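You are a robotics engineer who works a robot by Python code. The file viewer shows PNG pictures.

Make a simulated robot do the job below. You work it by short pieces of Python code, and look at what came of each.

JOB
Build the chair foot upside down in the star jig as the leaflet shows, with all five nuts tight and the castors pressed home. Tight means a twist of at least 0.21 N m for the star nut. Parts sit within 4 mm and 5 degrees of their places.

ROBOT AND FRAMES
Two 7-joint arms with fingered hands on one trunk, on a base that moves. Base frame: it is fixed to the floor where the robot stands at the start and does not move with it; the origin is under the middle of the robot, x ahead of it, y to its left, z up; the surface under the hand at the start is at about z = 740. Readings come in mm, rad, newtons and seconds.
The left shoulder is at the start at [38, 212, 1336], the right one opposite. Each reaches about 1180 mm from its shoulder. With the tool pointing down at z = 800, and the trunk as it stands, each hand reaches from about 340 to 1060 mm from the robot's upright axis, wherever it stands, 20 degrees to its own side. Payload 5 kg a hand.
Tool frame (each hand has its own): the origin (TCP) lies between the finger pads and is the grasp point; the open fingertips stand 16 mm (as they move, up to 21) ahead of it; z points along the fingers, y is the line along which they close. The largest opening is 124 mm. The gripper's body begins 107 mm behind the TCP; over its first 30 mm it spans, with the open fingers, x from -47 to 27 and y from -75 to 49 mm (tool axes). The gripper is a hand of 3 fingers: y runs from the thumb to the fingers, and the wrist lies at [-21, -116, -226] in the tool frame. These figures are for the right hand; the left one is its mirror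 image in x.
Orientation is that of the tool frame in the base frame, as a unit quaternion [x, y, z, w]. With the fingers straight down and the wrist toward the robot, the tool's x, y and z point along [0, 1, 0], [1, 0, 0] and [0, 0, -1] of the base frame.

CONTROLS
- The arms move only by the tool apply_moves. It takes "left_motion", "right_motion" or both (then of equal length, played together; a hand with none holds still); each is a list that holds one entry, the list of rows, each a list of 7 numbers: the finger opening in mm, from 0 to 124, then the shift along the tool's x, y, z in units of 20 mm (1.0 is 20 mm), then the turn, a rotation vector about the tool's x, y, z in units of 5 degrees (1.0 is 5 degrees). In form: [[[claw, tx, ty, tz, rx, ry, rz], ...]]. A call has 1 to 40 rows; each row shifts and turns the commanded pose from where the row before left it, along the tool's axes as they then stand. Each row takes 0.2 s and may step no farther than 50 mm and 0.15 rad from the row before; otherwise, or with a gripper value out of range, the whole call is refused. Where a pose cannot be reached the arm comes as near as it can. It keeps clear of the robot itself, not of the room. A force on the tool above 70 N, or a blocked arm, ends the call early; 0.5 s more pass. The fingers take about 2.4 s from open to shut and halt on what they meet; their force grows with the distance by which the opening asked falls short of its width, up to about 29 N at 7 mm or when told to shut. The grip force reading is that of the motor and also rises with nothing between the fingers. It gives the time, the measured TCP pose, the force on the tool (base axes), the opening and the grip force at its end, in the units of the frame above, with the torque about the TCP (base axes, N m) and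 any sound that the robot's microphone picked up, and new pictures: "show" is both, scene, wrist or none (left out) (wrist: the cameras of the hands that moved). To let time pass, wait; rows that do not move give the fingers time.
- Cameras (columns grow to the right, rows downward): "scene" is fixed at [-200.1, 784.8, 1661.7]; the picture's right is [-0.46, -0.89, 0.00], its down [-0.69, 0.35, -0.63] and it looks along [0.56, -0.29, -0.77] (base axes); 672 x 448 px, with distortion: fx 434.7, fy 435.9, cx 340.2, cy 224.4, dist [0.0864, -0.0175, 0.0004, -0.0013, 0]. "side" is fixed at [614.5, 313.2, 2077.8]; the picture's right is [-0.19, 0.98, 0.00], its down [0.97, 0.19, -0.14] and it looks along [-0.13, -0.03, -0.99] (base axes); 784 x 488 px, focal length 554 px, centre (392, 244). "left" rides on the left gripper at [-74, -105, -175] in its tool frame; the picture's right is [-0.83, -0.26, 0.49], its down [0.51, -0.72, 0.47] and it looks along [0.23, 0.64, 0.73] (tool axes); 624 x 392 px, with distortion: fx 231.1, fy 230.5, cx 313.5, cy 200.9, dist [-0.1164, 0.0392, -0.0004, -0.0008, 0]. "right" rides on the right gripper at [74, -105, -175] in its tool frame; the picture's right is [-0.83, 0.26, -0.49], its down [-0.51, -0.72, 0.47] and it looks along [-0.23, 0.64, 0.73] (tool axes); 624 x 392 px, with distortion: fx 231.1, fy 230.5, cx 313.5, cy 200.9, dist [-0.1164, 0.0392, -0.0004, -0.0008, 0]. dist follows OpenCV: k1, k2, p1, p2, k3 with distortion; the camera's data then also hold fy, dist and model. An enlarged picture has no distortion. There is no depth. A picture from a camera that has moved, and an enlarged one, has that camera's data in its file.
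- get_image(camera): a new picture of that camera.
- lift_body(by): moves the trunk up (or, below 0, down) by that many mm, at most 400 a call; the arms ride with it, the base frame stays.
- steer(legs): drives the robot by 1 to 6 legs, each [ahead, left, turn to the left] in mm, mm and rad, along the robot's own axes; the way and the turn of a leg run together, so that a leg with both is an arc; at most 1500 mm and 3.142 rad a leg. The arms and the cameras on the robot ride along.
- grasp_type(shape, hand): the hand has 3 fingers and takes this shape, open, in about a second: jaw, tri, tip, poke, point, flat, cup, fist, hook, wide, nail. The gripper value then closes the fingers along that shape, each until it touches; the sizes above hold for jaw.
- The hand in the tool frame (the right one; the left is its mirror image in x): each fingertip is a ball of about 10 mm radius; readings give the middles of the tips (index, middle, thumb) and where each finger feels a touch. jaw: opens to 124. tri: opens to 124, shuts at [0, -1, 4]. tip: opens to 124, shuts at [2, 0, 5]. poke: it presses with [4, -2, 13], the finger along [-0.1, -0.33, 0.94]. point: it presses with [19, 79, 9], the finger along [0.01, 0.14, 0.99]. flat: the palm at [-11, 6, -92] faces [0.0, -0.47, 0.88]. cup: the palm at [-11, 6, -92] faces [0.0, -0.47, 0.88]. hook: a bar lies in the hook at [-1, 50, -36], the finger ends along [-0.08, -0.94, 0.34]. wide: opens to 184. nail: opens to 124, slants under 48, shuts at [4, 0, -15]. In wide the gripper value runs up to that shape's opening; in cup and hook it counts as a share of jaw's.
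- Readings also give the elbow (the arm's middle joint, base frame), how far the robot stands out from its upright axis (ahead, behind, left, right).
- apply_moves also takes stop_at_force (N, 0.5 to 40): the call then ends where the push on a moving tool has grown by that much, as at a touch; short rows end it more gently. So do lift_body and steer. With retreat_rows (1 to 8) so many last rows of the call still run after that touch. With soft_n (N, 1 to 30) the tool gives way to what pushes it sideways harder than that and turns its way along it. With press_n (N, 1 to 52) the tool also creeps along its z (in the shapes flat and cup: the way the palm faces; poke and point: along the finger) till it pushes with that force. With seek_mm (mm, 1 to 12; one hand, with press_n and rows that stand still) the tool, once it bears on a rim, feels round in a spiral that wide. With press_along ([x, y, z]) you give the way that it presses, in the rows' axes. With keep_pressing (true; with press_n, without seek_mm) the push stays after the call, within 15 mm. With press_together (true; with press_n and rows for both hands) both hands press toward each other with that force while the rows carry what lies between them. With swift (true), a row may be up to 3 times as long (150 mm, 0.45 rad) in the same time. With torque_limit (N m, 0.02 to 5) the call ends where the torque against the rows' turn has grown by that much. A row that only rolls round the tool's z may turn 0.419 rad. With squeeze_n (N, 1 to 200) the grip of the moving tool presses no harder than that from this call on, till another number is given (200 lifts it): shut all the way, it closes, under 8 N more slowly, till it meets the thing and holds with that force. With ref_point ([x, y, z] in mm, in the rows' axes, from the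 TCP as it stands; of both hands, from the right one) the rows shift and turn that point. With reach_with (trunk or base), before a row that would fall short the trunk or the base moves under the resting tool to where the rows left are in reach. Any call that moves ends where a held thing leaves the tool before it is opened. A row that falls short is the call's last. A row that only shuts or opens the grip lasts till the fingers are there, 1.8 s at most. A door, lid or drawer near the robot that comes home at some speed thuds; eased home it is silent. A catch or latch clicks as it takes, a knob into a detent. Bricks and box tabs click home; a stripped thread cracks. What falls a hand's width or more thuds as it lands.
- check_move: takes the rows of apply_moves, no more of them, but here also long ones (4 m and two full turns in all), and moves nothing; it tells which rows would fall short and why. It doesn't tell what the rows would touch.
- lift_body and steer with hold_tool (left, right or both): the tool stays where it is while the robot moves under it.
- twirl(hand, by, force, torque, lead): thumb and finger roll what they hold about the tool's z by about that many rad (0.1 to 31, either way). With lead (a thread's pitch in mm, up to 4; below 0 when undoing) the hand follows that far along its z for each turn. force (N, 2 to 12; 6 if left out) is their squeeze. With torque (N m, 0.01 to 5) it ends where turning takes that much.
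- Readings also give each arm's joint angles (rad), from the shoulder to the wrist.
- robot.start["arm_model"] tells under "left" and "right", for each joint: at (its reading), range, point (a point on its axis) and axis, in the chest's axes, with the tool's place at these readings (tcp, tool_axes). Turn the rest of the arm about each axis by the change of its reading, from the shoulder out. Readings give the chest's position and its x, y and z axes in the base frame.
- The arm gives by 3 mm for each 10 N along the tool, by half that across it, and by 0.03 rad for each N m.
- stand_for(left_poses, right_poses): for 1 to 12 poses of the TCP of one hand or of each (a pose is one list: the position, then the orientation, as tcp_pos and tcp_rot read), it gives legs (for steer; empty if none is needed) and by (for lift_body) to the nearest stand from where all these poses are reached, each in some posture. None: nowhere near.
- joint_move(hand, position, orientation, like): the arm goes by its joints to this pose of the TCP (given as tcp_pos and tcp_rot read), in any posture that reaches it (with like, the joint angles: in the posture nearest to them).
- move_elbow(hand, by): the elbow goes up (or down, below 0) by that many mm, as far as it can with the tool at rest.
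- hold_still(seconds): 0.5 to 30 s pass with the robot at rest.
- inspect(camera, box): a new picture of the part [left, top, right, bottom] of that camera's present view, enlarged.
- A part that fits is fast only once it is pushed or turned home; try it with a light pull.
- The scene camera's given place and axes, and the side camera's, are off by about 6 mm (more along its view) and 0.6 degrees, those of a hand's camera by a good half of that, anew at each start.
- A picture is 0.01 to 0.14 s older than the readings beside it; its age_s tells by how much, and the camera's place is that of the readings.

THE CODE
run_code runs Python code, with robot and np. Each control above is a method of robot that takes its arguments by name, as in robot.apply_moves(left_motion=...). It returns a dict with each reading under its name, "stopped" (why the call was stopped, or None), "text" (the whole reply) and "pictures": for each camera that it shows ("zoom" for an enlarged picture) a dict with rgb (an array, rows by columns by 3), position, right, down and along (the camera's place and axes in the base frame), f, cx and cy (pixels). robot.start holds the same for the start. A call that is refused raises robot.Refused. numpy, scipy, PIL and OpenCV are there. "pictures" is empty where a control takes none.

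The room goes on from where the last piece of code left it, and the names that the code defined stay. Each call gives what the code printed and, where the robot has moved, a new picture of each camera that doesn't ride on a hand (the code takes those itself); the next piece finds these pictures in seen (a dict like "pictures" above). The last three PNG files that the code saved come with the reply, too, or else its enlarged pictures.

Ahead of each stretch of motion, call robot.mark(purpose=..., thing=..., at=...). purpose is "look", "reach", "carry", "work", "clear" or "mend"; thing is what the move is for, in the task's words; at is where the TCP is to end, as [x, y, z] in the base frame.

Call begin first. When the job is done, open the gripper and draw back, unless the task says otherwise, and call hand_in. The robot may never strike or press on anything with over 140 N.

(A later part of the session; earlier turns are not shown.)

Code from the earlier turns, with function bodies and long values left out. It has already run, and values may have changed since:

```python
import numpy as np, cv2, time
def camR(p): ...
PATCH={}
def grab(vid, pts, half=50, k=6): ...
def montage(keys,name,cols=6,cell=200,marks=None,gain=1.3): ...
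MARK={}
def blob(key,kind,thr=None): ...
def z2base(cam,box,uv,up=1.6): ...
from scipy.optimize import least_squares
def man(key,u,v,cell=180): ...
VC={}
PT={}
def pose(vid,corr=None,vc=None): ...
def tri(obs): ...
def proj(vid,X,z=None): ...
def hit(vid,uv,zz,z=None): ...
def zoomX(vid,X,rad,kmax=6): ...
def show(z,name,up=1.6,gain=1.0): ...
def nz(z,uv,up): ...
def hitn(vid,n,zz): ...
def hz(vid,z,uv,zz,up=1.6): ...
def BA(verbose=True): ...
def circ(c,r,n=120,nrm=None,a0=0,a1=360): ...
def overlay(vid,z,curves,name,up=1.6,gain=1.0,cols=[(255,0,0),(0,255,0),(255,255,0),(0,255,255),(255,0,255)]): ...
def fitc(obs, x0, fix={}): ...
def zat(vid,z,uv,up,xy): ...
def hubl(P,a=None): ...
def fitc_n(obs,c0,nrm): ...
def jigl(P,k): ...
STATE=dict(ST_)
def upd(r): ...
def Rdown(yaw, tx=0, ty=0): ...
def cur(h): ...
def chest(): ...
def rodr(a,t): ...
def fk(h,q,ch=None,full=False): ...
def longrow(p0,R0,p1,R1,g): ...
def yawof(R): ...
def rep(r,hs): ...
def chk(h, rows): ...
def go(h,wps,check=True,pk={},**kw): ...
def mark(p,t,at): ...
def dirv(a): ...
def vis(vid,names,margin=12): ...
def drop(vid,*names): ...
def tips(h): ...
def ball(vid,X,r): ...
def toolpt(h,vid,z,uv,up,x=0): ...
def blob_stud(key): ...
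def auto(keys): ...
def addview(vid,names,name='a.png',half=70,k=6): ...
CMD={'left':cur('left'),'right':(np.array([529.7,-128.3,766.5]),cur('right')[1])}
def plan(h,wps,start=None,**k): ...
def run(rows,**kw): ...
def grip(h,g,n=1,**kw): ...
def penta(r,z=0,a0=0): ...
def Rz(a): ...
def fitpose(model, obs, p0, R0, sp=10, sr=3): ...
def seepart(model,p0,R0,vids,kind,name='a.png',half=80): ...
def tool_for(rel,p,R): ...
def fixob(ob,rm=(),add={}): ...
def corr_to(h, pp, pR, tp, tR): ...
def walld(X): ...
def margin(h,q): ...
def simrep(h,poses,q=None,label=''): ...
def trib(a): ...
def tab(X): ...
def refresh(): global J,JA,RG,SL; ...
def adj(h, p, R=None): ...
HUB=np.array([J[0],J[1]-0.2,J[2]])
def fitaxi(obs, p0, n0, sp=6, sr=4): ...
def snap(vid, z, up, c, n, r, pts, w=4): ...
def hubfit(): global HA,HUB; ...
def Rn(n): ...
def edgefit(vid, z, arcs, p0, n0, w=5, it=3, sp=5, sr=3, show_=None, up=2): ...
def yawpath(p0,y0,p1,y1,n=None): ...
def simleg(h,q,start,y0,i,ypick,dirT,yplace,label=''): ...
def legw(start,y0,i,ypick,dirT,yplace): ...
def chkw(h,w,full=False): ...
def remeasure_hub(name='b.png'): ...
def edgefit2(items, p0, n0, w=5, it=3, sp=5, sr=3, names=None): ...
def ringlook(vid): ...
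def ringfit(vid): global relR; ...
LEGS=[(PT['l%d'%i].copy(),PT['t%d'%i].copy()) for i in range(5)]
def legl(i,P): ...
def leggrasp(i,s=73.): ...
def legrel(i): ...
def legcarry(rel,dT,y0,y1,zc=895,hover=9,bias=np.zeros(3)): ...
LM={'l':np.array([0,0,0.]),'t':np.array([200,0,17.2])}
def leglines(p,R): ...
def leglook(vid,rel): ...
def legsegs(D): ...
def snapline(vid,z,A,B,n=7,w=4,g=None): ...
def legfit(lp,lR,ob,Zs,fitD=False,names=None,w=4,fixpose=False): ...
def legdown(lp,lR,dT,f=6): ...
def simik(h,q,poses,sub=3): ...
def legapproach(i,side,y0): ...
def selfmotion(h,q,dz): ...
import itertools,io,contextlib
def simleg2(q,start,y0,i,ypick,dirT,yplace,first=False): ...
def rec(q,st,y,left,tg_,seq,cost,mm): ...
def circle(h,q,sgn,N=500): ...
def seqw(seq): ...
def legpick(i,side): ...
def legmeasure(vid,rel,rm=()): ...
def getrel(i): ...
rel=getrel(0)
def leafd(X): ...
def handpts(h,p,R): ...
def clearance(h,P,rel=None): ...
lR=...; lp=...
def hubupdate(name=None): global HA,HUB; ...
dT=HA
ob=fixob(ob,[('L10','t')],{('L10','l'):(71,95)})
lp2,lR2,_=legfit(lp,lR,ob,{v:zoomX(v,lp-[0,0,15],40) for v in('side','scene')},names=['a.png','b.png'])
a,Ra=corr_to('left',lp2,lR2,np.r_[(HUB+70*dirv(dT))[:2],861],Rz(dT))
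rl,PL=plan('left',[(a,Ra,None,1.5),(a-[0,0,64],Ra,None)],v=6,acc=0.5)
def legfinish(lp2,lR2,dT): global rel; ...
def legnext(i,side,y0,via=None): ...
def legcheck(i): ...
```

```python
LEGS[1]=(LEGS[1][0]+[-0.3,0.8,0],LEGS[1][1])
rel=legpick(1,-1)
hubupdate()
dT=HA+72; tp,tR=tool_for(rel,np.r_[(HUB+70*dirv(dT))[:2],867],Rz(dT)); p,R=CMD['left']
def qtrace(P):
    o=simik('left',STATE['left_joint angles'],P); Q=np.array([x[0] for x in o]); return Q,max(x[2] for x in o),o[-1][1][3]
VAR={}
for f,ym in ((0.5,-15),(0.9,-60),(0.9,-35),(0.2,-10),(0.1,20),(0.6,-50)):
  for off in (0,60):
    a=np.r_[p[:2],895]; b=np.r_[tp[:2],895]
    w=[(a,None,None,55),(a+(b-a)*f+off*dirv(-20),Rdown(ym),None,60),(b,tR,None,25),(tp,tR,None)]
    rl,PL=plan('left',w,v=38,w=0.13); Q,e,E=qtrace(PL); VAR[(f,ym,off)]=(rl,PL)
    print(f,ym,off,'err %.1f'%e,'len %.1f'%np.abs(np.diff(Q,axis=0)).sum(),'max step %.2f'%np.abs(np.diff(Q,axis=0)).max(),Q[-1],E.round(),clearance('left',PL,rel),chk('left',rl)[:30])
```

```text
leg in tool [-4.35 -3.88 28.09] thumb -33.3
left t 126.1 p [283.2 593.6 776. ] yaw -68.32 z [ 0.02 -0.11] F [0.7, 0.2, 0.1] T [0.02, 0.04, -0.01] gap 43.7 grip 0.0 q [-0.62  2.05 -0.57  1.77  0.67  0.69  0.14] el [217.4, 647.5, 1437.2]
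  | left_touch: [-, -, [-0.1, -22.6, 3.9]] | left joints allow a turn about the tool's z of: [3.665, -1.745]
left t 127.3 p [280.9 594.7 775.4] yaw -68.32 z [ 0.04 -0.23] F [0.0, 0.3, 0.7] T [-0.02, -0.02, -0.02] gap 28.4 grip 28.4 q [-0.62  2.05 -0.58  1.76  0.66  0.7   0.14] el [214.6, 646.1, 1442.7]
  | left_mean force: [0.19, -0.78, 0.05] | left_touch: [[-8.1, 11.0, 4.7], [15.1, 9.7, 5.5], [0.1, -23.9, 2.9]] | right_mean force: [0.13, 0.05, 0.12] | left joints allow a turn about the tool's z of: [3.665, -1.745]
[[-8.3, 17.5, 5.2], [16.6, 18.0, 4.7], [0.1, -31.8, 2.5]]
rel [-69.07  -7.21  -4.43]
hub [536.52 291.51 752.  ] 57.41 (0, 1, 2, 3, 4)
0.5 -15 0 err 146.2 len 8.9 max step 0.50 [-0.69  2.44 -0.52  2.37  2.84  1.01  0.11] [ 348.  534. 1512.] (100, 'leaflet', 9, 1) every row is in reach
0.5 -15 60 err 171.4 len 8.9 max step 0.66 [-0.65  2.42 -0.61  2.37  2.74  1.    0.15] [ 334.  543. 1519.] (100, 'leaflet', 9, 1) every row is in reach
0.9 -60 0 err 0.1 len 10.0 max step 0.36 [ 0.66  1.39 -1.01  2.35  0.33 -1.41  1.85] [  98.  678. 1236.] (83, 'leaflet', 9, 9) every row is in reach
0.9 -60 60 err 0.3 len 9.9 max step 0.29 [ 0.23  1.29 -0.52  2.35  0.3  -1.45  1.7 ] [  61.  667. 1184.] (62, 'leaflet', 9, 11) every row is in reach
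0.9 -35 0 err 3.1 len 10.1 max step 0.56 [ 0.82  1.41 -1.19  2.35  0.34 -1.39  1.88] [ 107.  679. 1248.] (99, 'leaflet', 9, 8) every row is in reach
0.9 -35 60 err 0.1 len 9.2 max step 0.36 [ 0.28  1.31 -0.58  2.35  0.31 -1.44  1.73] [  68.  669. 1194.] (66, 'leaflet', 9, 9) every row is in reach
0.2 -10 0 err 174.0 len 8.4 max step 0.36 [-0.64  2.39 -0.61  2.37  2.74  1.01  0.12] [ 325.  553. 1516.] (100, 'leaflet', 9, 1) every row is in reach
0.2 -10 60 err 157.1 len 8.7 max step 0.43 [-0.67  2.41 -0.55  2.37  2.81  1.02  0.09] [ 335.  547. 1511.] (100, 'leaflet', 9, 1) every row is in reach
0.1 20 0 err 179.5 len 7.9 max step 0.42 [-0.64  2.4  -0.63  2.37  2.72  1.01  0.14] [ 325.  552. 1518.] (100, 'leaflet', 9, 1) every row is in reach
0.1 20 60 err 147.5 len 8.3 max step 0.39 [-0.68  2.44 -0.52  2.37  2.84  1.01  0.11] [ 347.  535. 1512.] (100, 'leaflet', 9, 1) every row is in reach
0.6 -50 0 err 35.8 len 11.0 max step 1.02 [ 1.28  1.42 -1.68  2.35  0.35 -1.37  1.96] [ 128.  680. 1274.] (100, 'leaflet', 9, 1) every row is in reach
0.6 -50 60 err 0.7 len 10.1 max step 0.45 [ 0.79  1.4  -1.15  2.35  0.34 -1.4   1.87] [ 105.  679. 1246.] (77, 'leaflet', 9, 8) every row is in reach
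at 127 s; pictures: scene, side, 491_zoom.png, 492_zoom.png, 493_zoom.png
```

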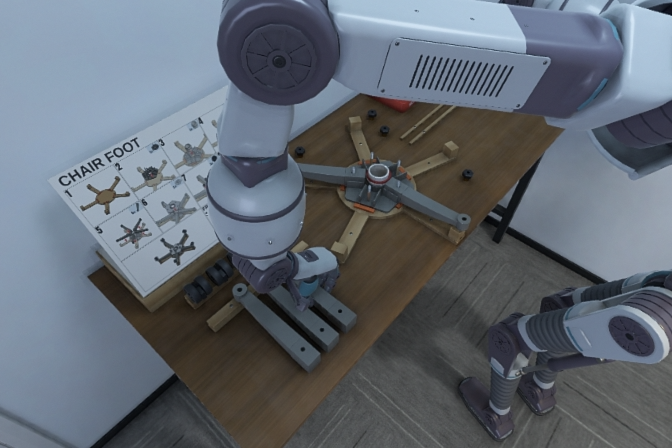

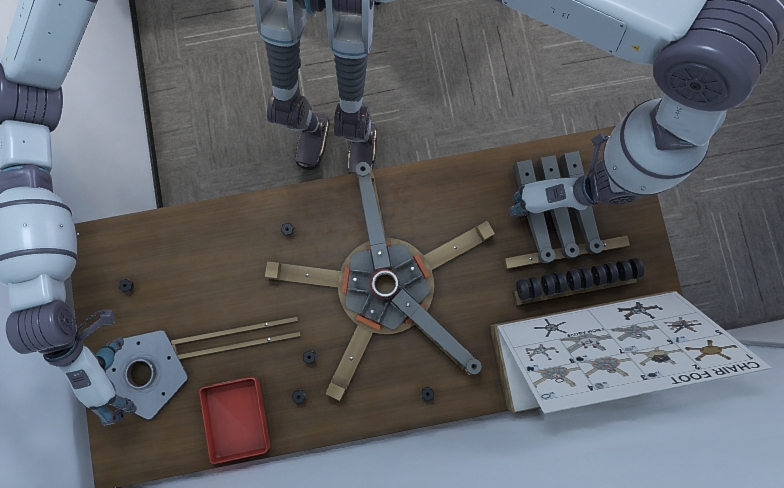

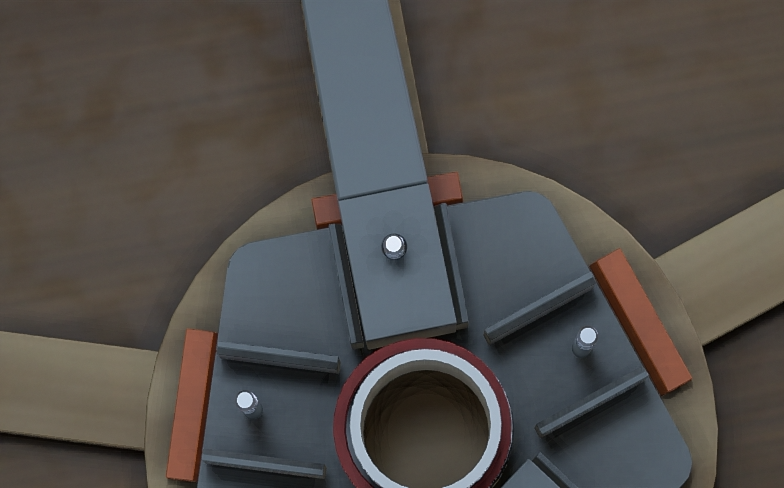

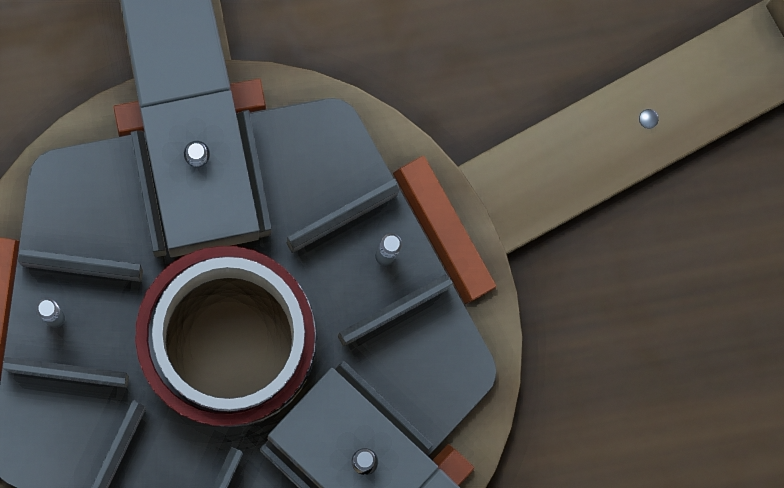

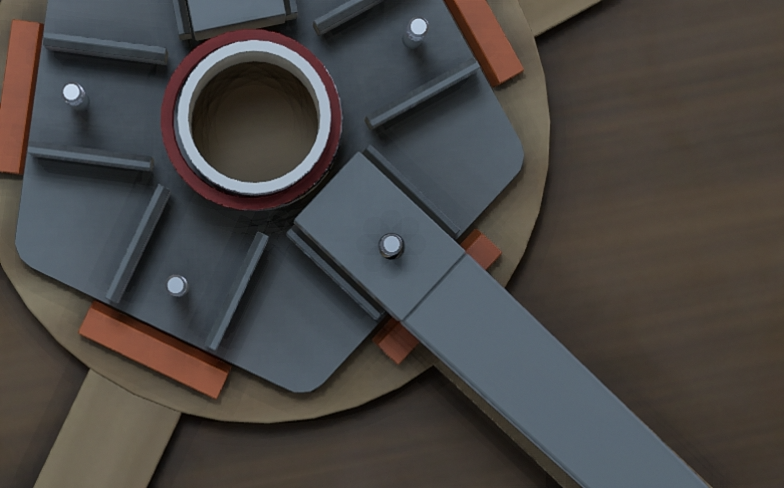

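```python
a=np.r_[p[:2],895]; b=np.r_[tp[:2],895]
w=[(a,None,None,55),(a+(b-a)*0.9+55*dirv(-20),Rdown(-48),None,60),(b,tR,None,25),(tp,tR,None)]
rl,PL=plan('left',w,v=38,w=0.13); t=chk('left',rl); print(t,qtrace(PL)[1:],clearance('left',PL,rel))
mark('carry','leg',tp)
if 'every' in t:
    r=run({'left':rl}); lp,lR,ob=legmeasure('L11',rel)
    overlay('side',zoomX('side',lp,60),leglines(lp,lR),'a.png'); overlay('L11',zoomX('L11',lp,60),leglines(lp,lR),'b.png',2)
```

```text
every row is in reach (np.float64(0.06266749956508512), array([  65.83,  668.62, 1190.71])) (62, 'leaflet', 9, 10)
left t 132.9 p [457.2 404.1 863.7] yaw 40.20 z [ 0.36 -0.04] F [-0.1, -0.5, -2.2] T [-0.02, 0.01, -0.01] gap 22.8 grip 28.1 q [ 0.23  1.29 -0.5   2.35  0.31 -1.45  1.7 ] el [60.0, 665.2, 1183.3]
  | left_touch: [[-9.1, 11.0, 5.3], [14.7, 11.4, 4.9], [0.1, -24.4, 3.5]] | left joints allow a turn about the tool's z of: [1.222, -1.222]
at 133 s; pictures: scene, side, c.png, a.png, b.png
```

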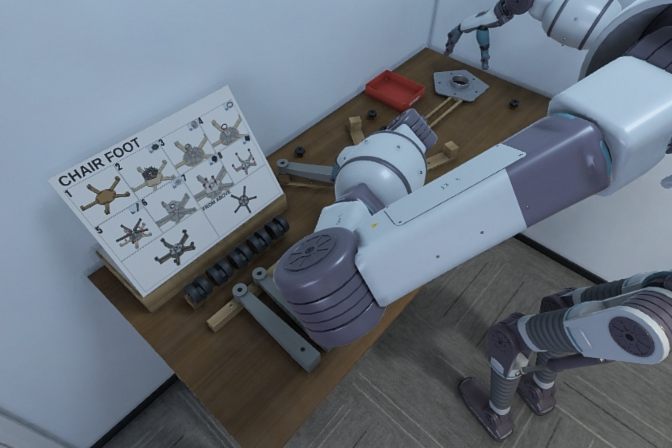

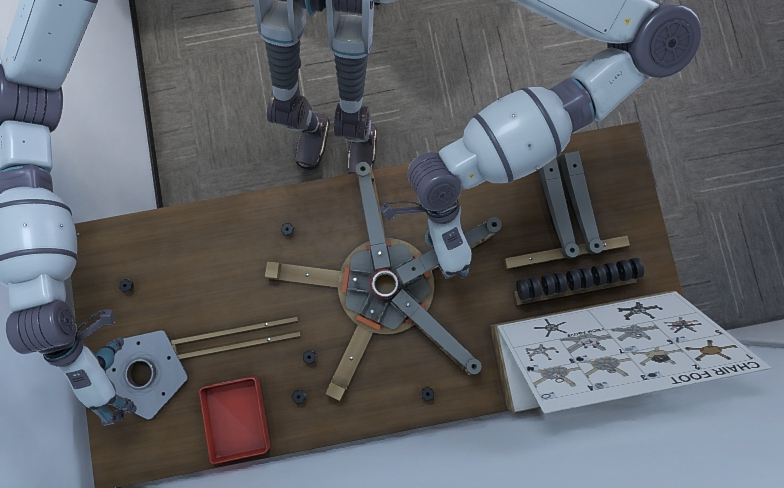

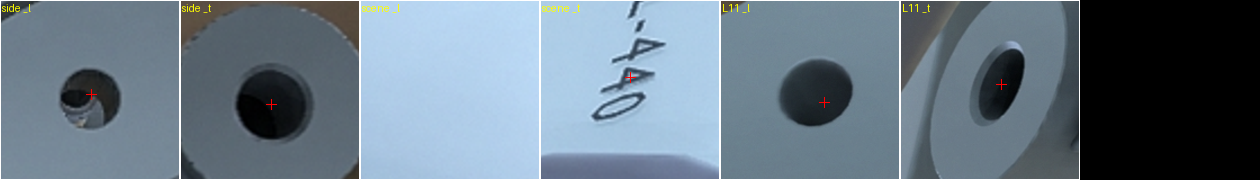

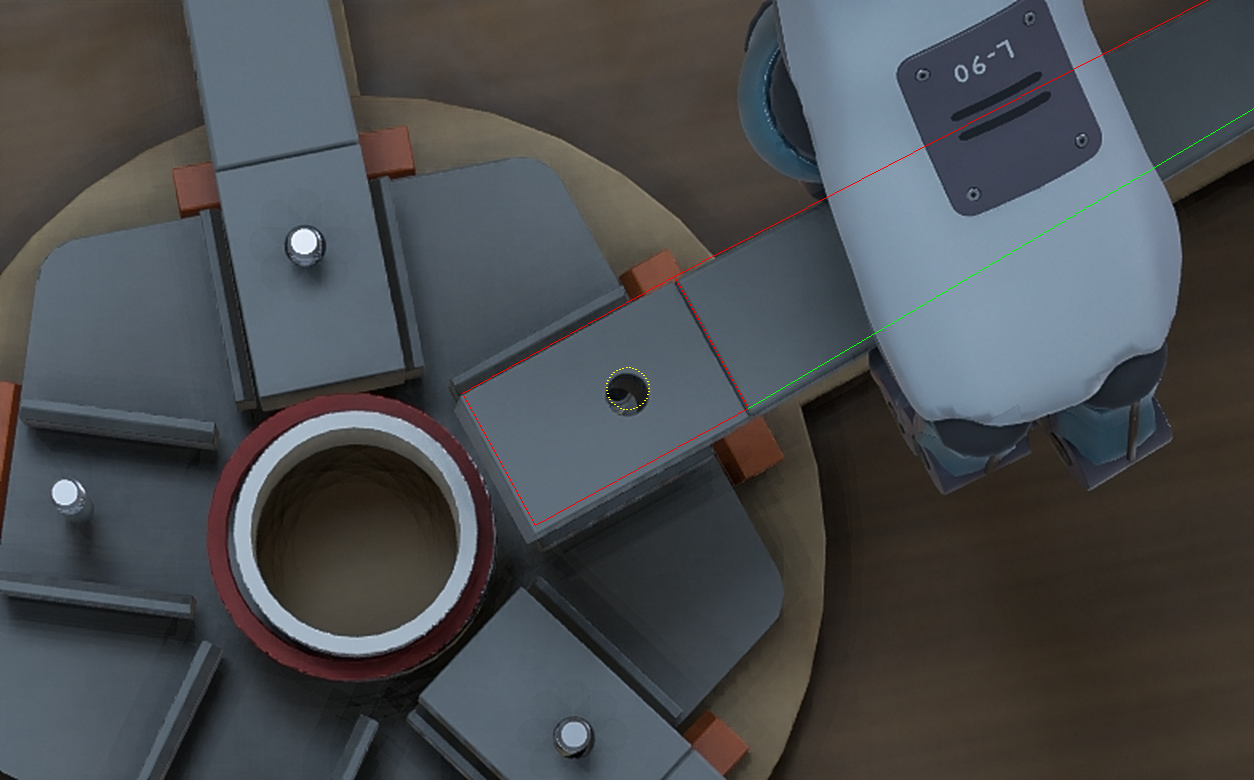

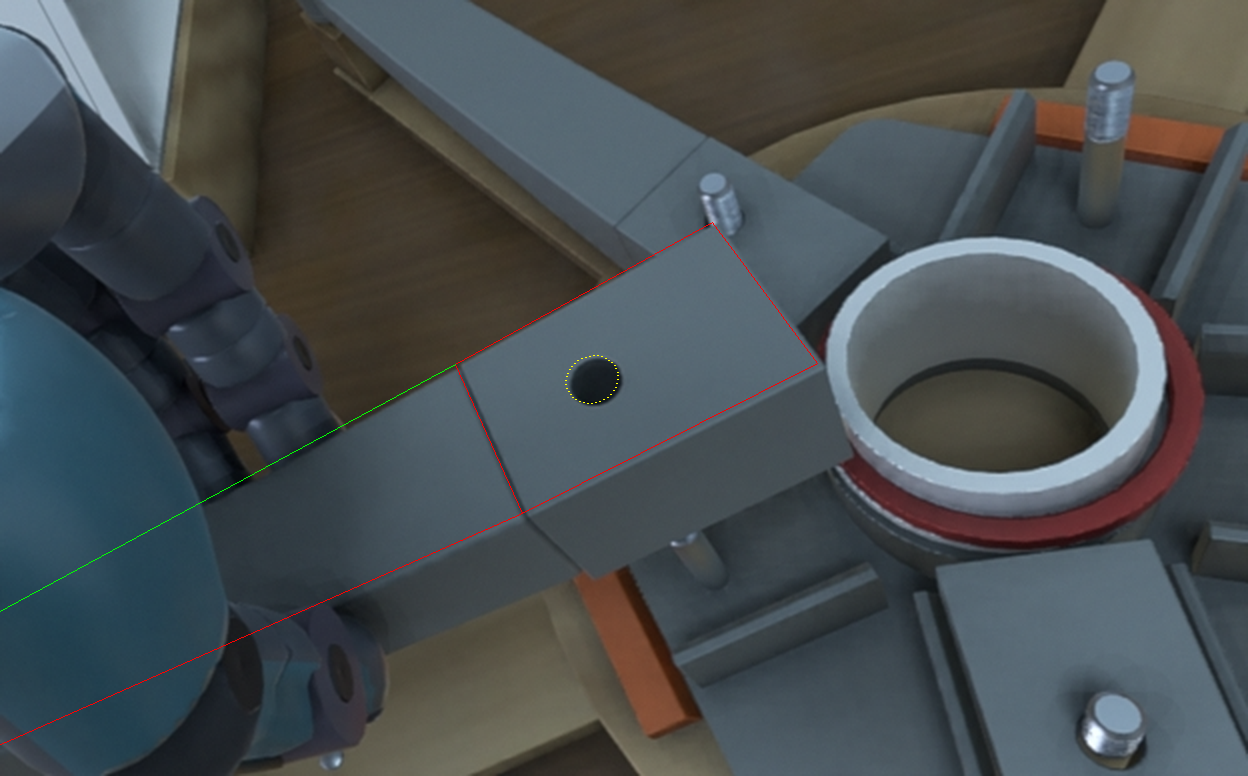

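```python
def register(vid,names,name=None,tol=2.5):
    K=grab(vid,vis(vid,names),half=70); O=[]
    for k in K:
        uv=blob_stud(k) if k[1][0] in 'uv' else blob(k,'screw' if k[1][0] in 'srk' else 'hole'); MARK.pop(k,None)
        if uv is None: continue
        P=PATCH[k]; xy=np.array([(uv[0]+0.5-P['cx'])/P['f'],(uv[1]+0.5-P['cy'])/P['f']]); R,C=pose(vid); Y=(PT[k[1]]-C)@R
        if np.linalg.norm(Y[:2]/Y[2]-xy)*Y[2]<tol+Y[2]*0.004: O.append((PT[k[1]],xy)); MARK[k]=uv
    if name: montage(K,name,cols=7,cell=180,marks=MARK)
    def res(x):
        R,C=pose(vid,None,x); o=[]
        for X,xy in O: Y=(X-C)@R; o+=list((Y[:2]/Y[2]-xy)*Y[2]/(0.12+Y[2]*0.0004))
        return np.r_[o,x/np.array([1.5,1.5,1.5,.6,.6,.6])]
    s=least_squares(res,np.zeros(6),loss='cauchy',f_scale=2); VC[vid]=s.x; print('registered',vid,len(O),s.x,'max res',np.abs(s.fun[:-6]).max().round(1) if O else None)
VN=['v%d'%i for i in range(5)]
register('L11',VN+['s3','s4','n3','n4','n5','n2'],'c.png')
ob=fixob(ob,[('scene','l'),('scene','t')],{('L11','l'):(96,92),('L11','t'):(98,83),('side','l'):(89.5,98),('side','t'):(94.5,101.5)})
lp2,lR2,_=legfit(lp,lR,ob,{v:zoomX(v,lp-[0,0,15],40) for v in('side','L11')},names=['a.png','b.png'],w=5)
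print('bottom of hole',lp2-40*lR2[:,2],'stud',HUB+70*dirv(dT))
```

```text
registered L11 7 [ 1.26 -0.66 -0.54 -0.07 -0.94  0.3 ] max res 12.6
holes res 4.1 edges 53 inl 53 p [497.41 346.9  867.74] dir 129.47 pitch(tip up) -0.19 roll 0.81 
bottom of hole [497.05 346.44 827.74] stud [492.07 345.59 752.  ]
at 133 s; pictures: c.png, a.png, b.png
```

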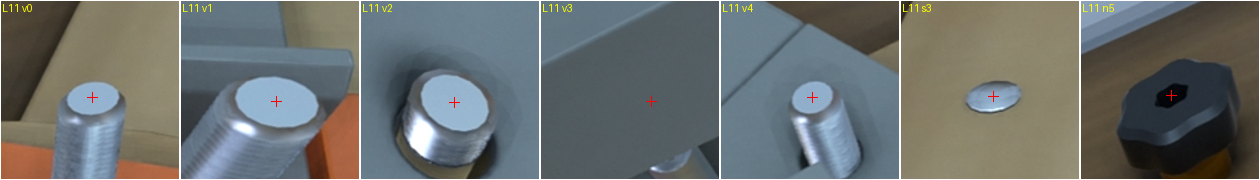

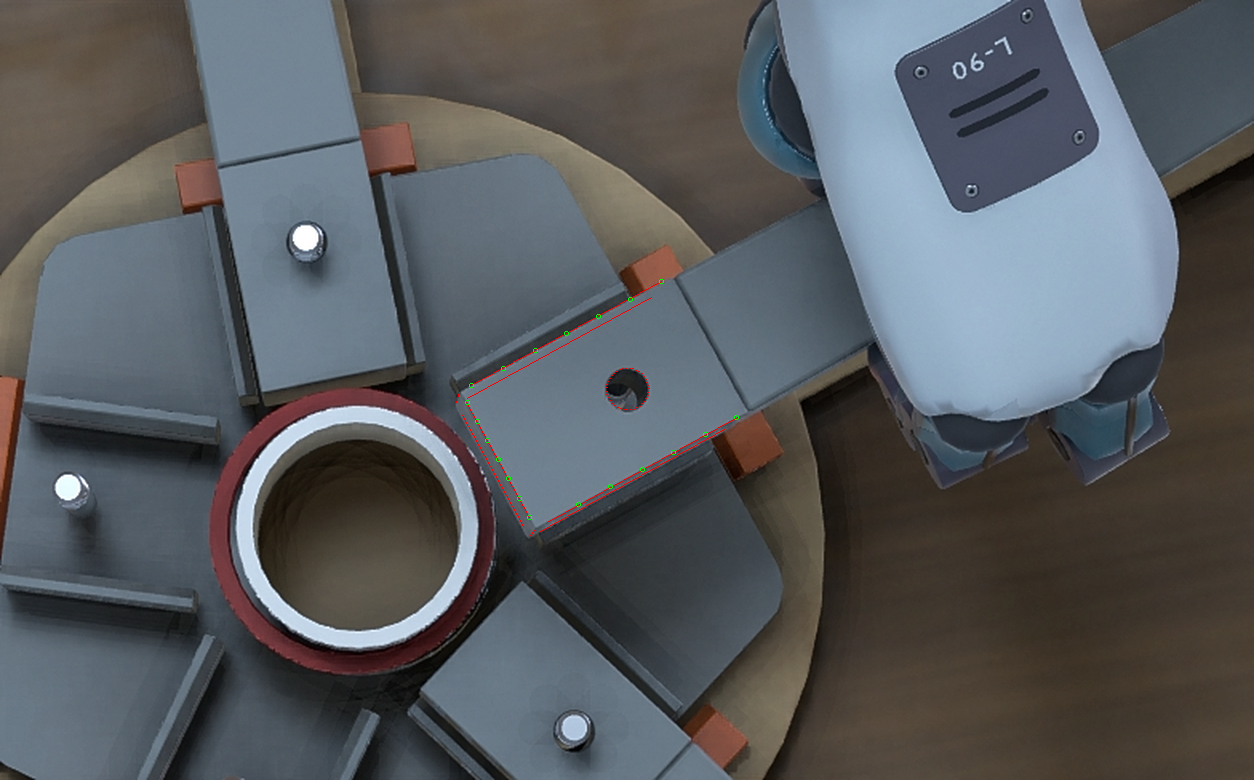

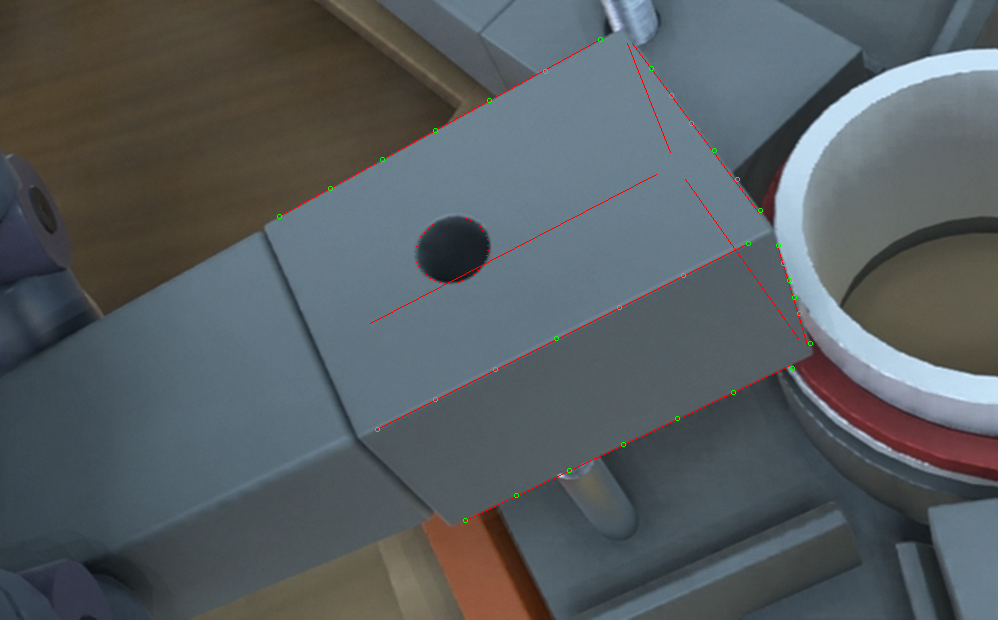

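```python
print(CMD['left'][0]-cur('left')[0],yawof(CMD['left'][1]))
X=legfinish(lp2,lR2,dT)
```

```text
[-3.94 -0.92 -1.16] 39.950014349325905
STOPPED: stopped in row 14 (left hand): the force on the tool changed by as much as was asked; the commanded pose now lies on the row's line, as far along as the tool got
left t 136.5 p [450.9 404.8 796.4] yaw 40.10 z [0.49 0.78] F [0.0, -0.4, -1.8] T [-0.01, 0.0, -0.03] gap 22.2 grip 28.3 q [ 0.19  1.2  -0.57  2.26  0.17 -1.39  1.71] el [49.8, 650.0, 1140.4]
  | left_touch: [[-9.8, 11.9, 4.9], [14.8, 9.5, 5.1], [-0.5, -23.7, 2.2]] | left joints allow a turn about the tool's z of: [1.222, -1.396] | stopped in row 14 (left hand): the force on the tool changed by as much as was asked; the commanded pose now lies on the row's line, as far along as the tool got
leg now [491.   347.47 799.71] stud [492.07 345.59 752.  ]
at 137 s; pictures: scene, side, a.png, b.png
```

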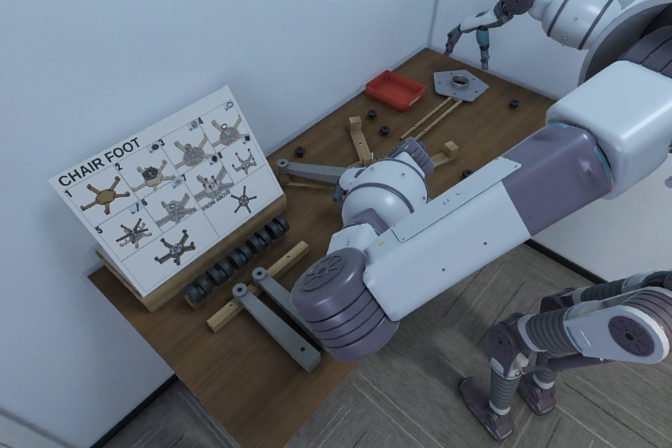

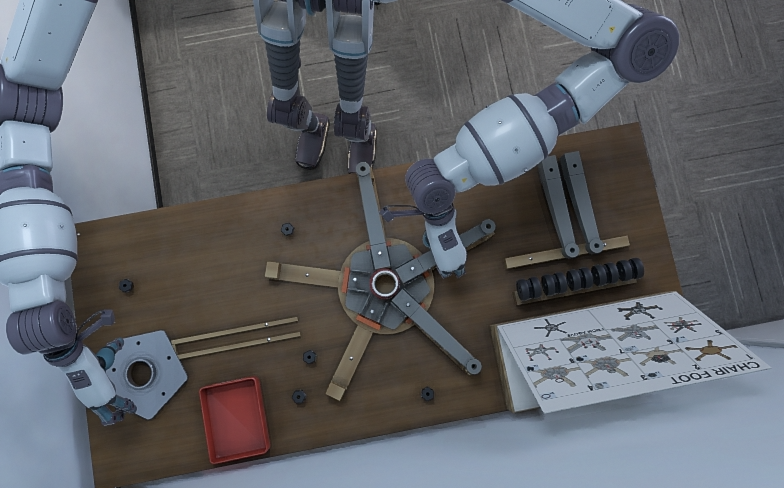

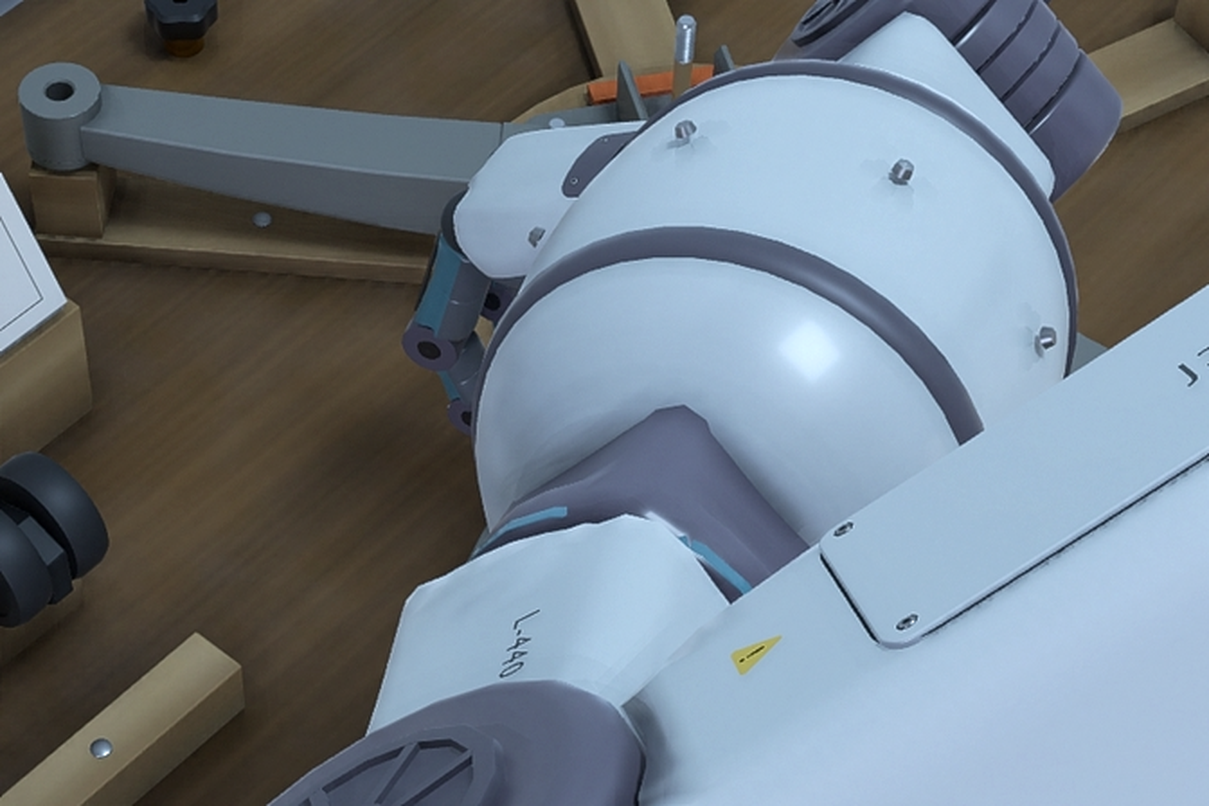

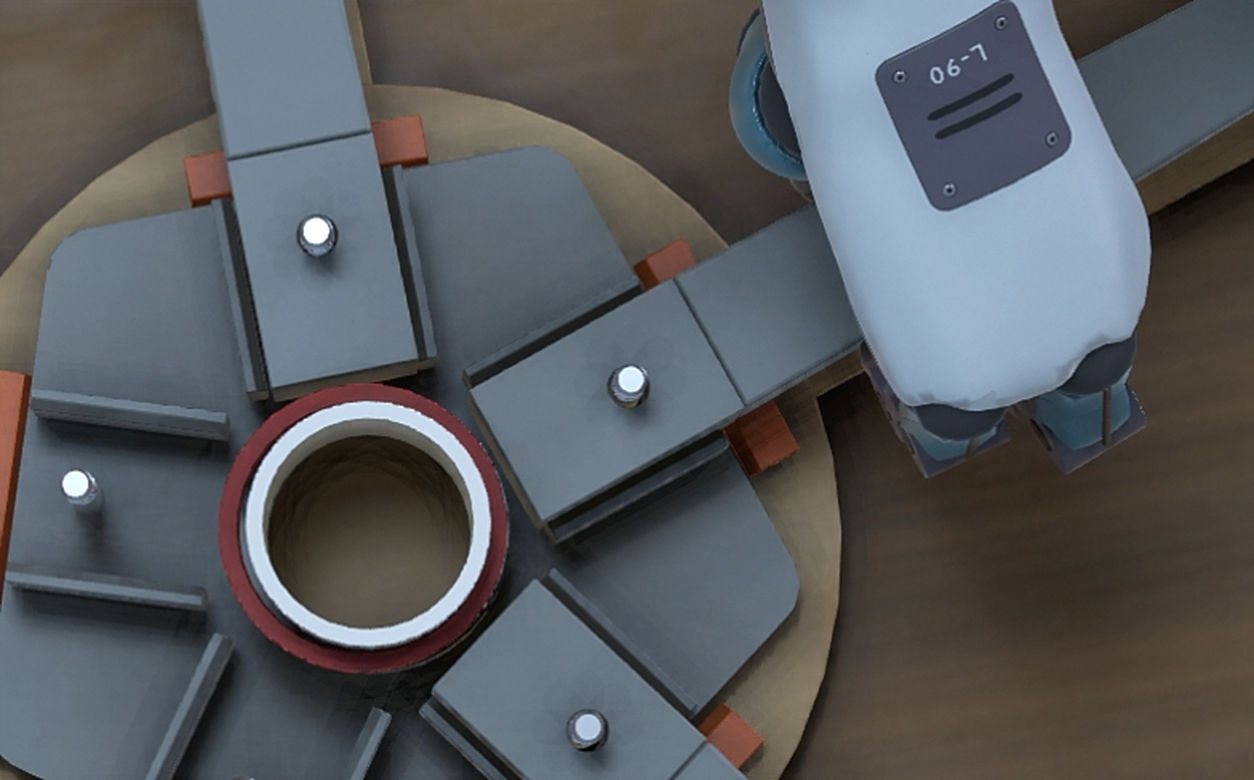

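```python
q0=np.array(STATE['left_joint angles'])
for d1,d2 in ((-86.6,-14.6),(-14.6,-86.6)):
    o=simleg2(q0,CMD['left'],40,3,111.4,d1,d1+90); print('3B',d1,o[0],np.round(o[2:5],2),o[5].round())
    for yp in (111.4,-68.6):
        o2=simleg2(o[0],o[1],d1+90,2,yp,d2,d2+yp-21.4); print('   2',yp,d2,o2[0],np.round(o2[2:5],2),o2[5].round())
for i in (2,3):
    a,b=LEGS[i]; ob=seepart(LM,a,Rz(np.degrees(np.arctan2(*(b-a)[1::-1]))),['side'],'hole',name='c.png')
    for v,n,xy in ob: X0=a if n=='l' else b; print(i,n,'moved',hitn('side',xy,X0[2])-X0)
zz=zoomX('side',HUB+[0,0,48],45); rgp,_=edgefit('side',zz,[(0,34.3,0,355)],HUB+[0,-1,48],[0,0,1.],w=6,sr=0.05,sp=1.0,show_='a.png',up=1.6); print('ring offset',rgp-HUB)
```

```text
3B -86.6 [ 0.53  0.72 -0.78  2.15  0.14 -1.39  1.01] [ 0.04  3.89 14.76] [154. 509. 975.]
   2 111.4 -14.6 [ 1.28  0.7  -1.45  1.68  0.63 -1.81  2.31] [ 0.03  0.59 14.16] [ 367.  494. 1127.]
   2 -68.6 -14.6 [-1.1   2.54  0.48  1.41 -0.1   0.78  1.02] [ 0.03 22.83 13.95] [ 441.  470. 1377.]
3B -14.6 [-1.06  2.51  0.66  1.86  1.15 -1.32  2.68] [  0.05 206.73  14.07] [ 434.  476. 1399.]
   2 111.4 -86.6 [-1.12  2.53  0.56  2.18  0.31 -1.05  2.25] [ 0.03 64.21 12.02] [ 440.  474. 1370.]
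   2 -68.6 -86.6 [ 1.26  0.63 -1.38  1.57 -1.51  1.76  1.  ] [ 0.04 64.21 19.3 ] [ 380.  465. 1112.]
2 l moved [-0.42  0.81  0.  ]
2 t moved [-0.14  0.19 -0.  ]
3 l moved [ 0.49 -0.81  0.  ]
3 t moved [ 0.73 -1.41  0.  ]
res 0.7 p [537.73 290.05 809.87] tilt [0.   0.01] sd [0.08 0.05 0.87 0.05 0.05]
ring offset [ 1.21 -1.46 57.87]
at 137 s; pictures: c.png, a.png
```

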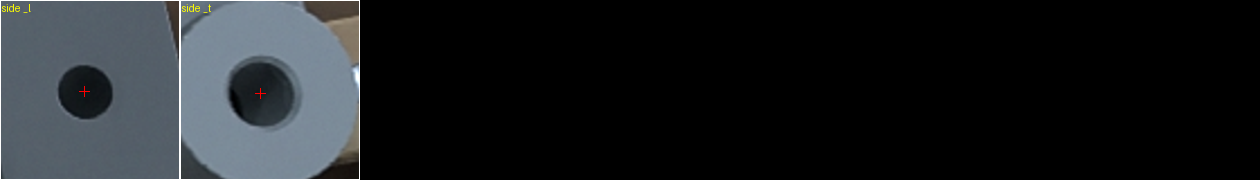

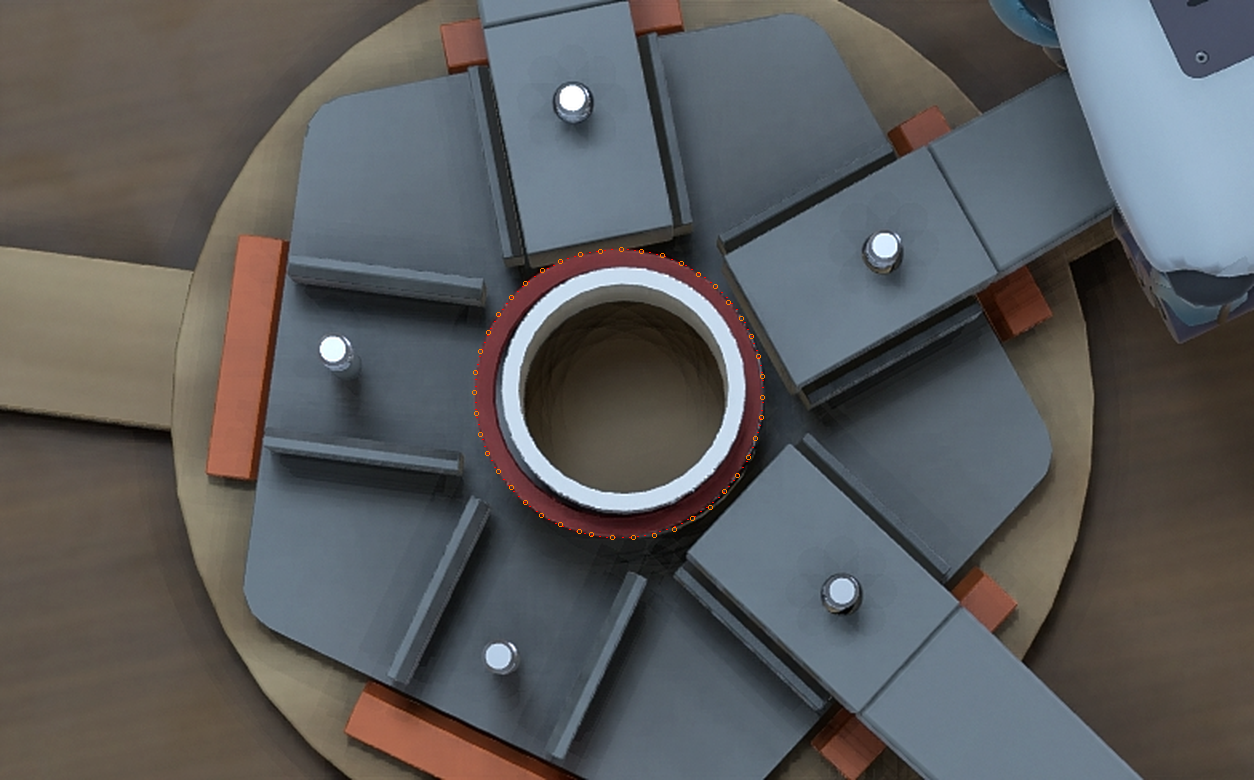

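```python
LEGS[2]=(LEGS[2][0]+[-0.42,0.81,0],LEGS[2][1]+[-0.14,0.19,0]); LEGS[3]=(LEGS[3][0]+[0.49,-0.81,0],LEGS[3][1]+[0.73,-1.41,0])
p,R=CMD['left']; mark('clear','leg',p+[0,0,60]); r=grip('left',50,1)
g,d=leggrasp(3,75); Rg=Rdown(d+90); tg=g+Rg@np.array([0,5.5,0])
w=[(np.r_[p[:2],862],None,48,45),(np.array([370,620,862.]),Rdown(68),46,90),(np.r_[tg[:2],850],Rg,44,35),(tg+[0,0,28],Rg,44)]
rl,PL=plan('left',w); t=chk('left',rl); c=clearance('left',PL); print(t,c); simrep('left',PL)
if 'every' in t and c[0]>20:
    mark('reach','leg',tg+[0,0,28]); r=run({'left':rl})
    if not r['stopped']: rel=legpick(3,1)
```

```text
left t 138.1 p [450.7 404.6 796.4] yaw 40.10 z [0.59 0.73] F [-0.1, -0.4, 0.5] T [0.03, -0.02, 0.0] gap 51.3 grip 0.1 q [ 0.19  1.2  -0.57  2.26  0.17 -1.39  1.71] el [49.3, 655.5, 1141.4]
  | left_mean force: [0.29, -0.04, -0.34] | right_mean force: [0.05, 0.09, -0.02] | left joints allow a turn about the tool's z of: [1.222, -1.396]
every row is in reach (112, 'leaflet', 0, 0)
 side wall: elbow 1309 wrist 914; back wall wrist 500; elbow zmin 1148; joint margin 0.16 (j4); err 0.0 end q [ 0.05  1.84 -0.87  2.04  0.81 -1.06  2.84] elbow [  84.  681. 1429.]
left t 141.6 p [240.7 716.  803.9] yaw 111.09 z [ 0.36 -0.05] F [-0.5, -0.8, 0.4] T [0.0, 0.02, -0.04] gap 44.9 grip 0.1 q [ 0.1   1.83 -0.9   2.04  0.8  -1.07  2.83] el [77.4, 682.3, 1426.3]
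  | left joints allow a turn about the tool's z of: [1.571, -0.698]
leg in tool [ 0.81 -2.72 27.4 ] thumb -33.1
left t 143.3 p [238.1 718.3 775.8] yaw 111.09 z [ 0.38 -0.16] F [0.1, 0.3, 0.5] T [-0.03, -0.04, -0.03] gap 44.7 grip 0.0 q [ 0.09  1.77 -0.9   2.    0.76 -1.08  2.82] el [71.6, 686.6, 1395.3]
  | left_touch: [-, -, [0.2, -33.9, -0.2]] | left joints allow a turn about the tool's z of: [1.571, -0.698]
left t 144.6 p [238.8 716.7 775.7] yaw 111.09 z [ 0.38 -0.16] F [-0.4, 0.2, -0.8] T [0.02, 0.02, 0.02] gap 30.3 grip 28.4 q [ 0.09  1.76 -0.9   2.    0.76 -1.09  2.83] el [70.9, 688.2, 1396.0]
  | left_mean force: [-0.33, 1.09, 0.31] | left_touch: [[-7.7, 10.5, 5.1], [15.7, 11.4, 4.8], [0.8, -22.5, 2.3]] | right_mean force: [0.03, 0.02, 0.3] | left joints allow a turn about the tool's z of: [1.571, -0.698]
[[-8.9, 18.8, 5.0], [16.1, 18.8, 3.8], [-0.3, -31.7, 2.6]]
rel [74.12 -6.04 -4.49]
at 145 s; pictures: scene, side
```

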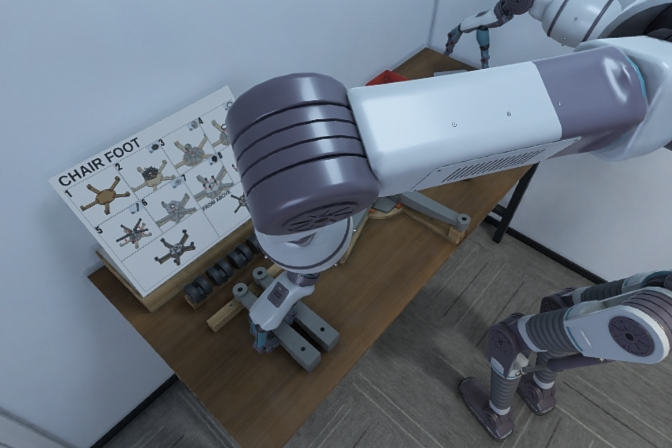

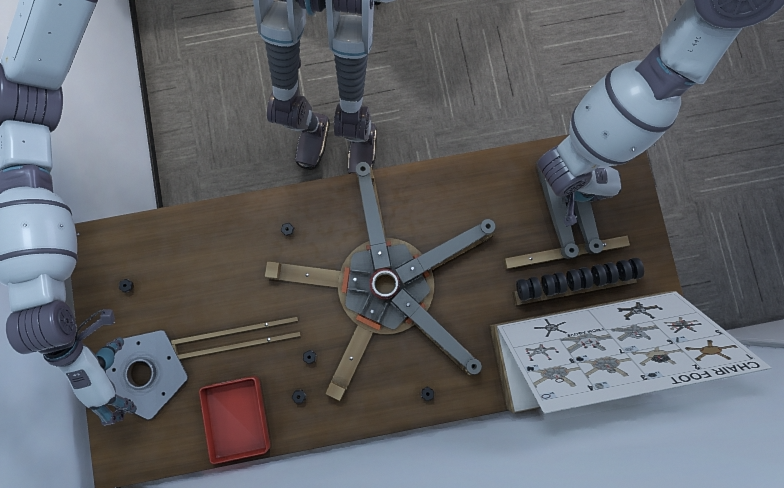

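```python
def bestcarry(rel,dT,y0,y1,fs=(0.3,0.5,0.7),yf=(0.3,0.5,0.7,0.9),offs=(0,60),od=21):
    tp,tR=tool_for(rel,np.r_[(HUB+70*dirv(dT))[:2],867],Rz(dT)); p,R=CMD['left']; out=[]
    a=np.r_[p[:2],895]; b=np.r_[tp[:2],895]
    for f in fs:
        for k in yf:
            for off in offs:
                w=[(a,None,None,55),(a+(b-a)*f+off*dirv(od),Rdown(y0+(y1-y0)*k),None,120),(b,tR,None,25),(tp,tR,None)]
                rl,PL=plan('left',w,v=38,w=0.13); Q,e,E=qtrace(PL); m=min(margin('left',q)[0] for q in Q)
                out.append((np.abs(np.diff(Q,axis=0)).sum()+e+10*max(0,0.15-m),f,k,off,e,m,Q[-1],E,rl,PL))
    out.sort(key=lambda x:x[0])
    for o in out[:4]: print(np.round(o[:6],2),o[6],o[7].round(),clearance('left',o[9],rel))
    return out,tp
dT=HA-144
out,tp=bestcarry(rel,dT,111.1,dT+90)
for o in out:
    if clearance('left',o[9],rel)[0]>30 and 'every' in chk('left',o[8]): break
print('take',o[1:4]); mark('carry','leg',tp)
r=run({'left':o[8]}); lp,lR,ob=legmeasure('L12',rel)
overlay('side',zoomX('side',lp,60),leglines(lp,lR),'a.png'); overlay('scene',zoomX('scene',lp+lR@[70,0,0],130),leglines(lp,lR),'b.png')
```

```text
[ 7.58  0.5   0.5  60.    0.    0.14] [ 0.66  0.77 -0.82  2.23  0.26 -1.5   1.06] [ 194.  527. 1008.] (97, 'leaflet', 9, 1)
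[ 7.63  0.7   0.7  60.    0.    0.13] [ 0.66  0.77 -0.82  2.23  0.26 -1.5   1.06] [ 195.  527. 1008.] (98, 'leaflet', 9, 1)
[ 7.74  0.7   0.9  60.    0.    0.12] [ 0.6   0.73 -0.74  2.23  0.24 -1.51  0.99] [180. 512. 988.] (98, 'leaflet', 9, 1)
[ 7.76  0.5   0.7  60.    0.02  0.13] [ 0.6   0.73 -0.74  2.23  0.24 -1.51  1.  ] [181. 513. 989.] (97, 'leaflet', 9, 1)
take (0.5, 0.5, 60)
left t 149.7 p [552.7 148.1 863.2] yaw 3.40 z [ 0.17 -0.16] F [0.0, 0.5, -1.6] T [0.0, -0.01, 0.02] gap 23.6 grip 27.8 q [ 0.67  0.78 -0.83  2.23  0.25 -1.49  1.07] el [196.5, 530.3, 1013.0]
  | left_touch: [[-9.0, 11.4, 5.5], [15.3, 12.0, 5.7], [0.1, -23.6, 3.3]] | left joints allow a turn about the tool's z of: [4.363, -0.698]
at 150 s; pictures: scene, side, c.png, a.png, b.png
```

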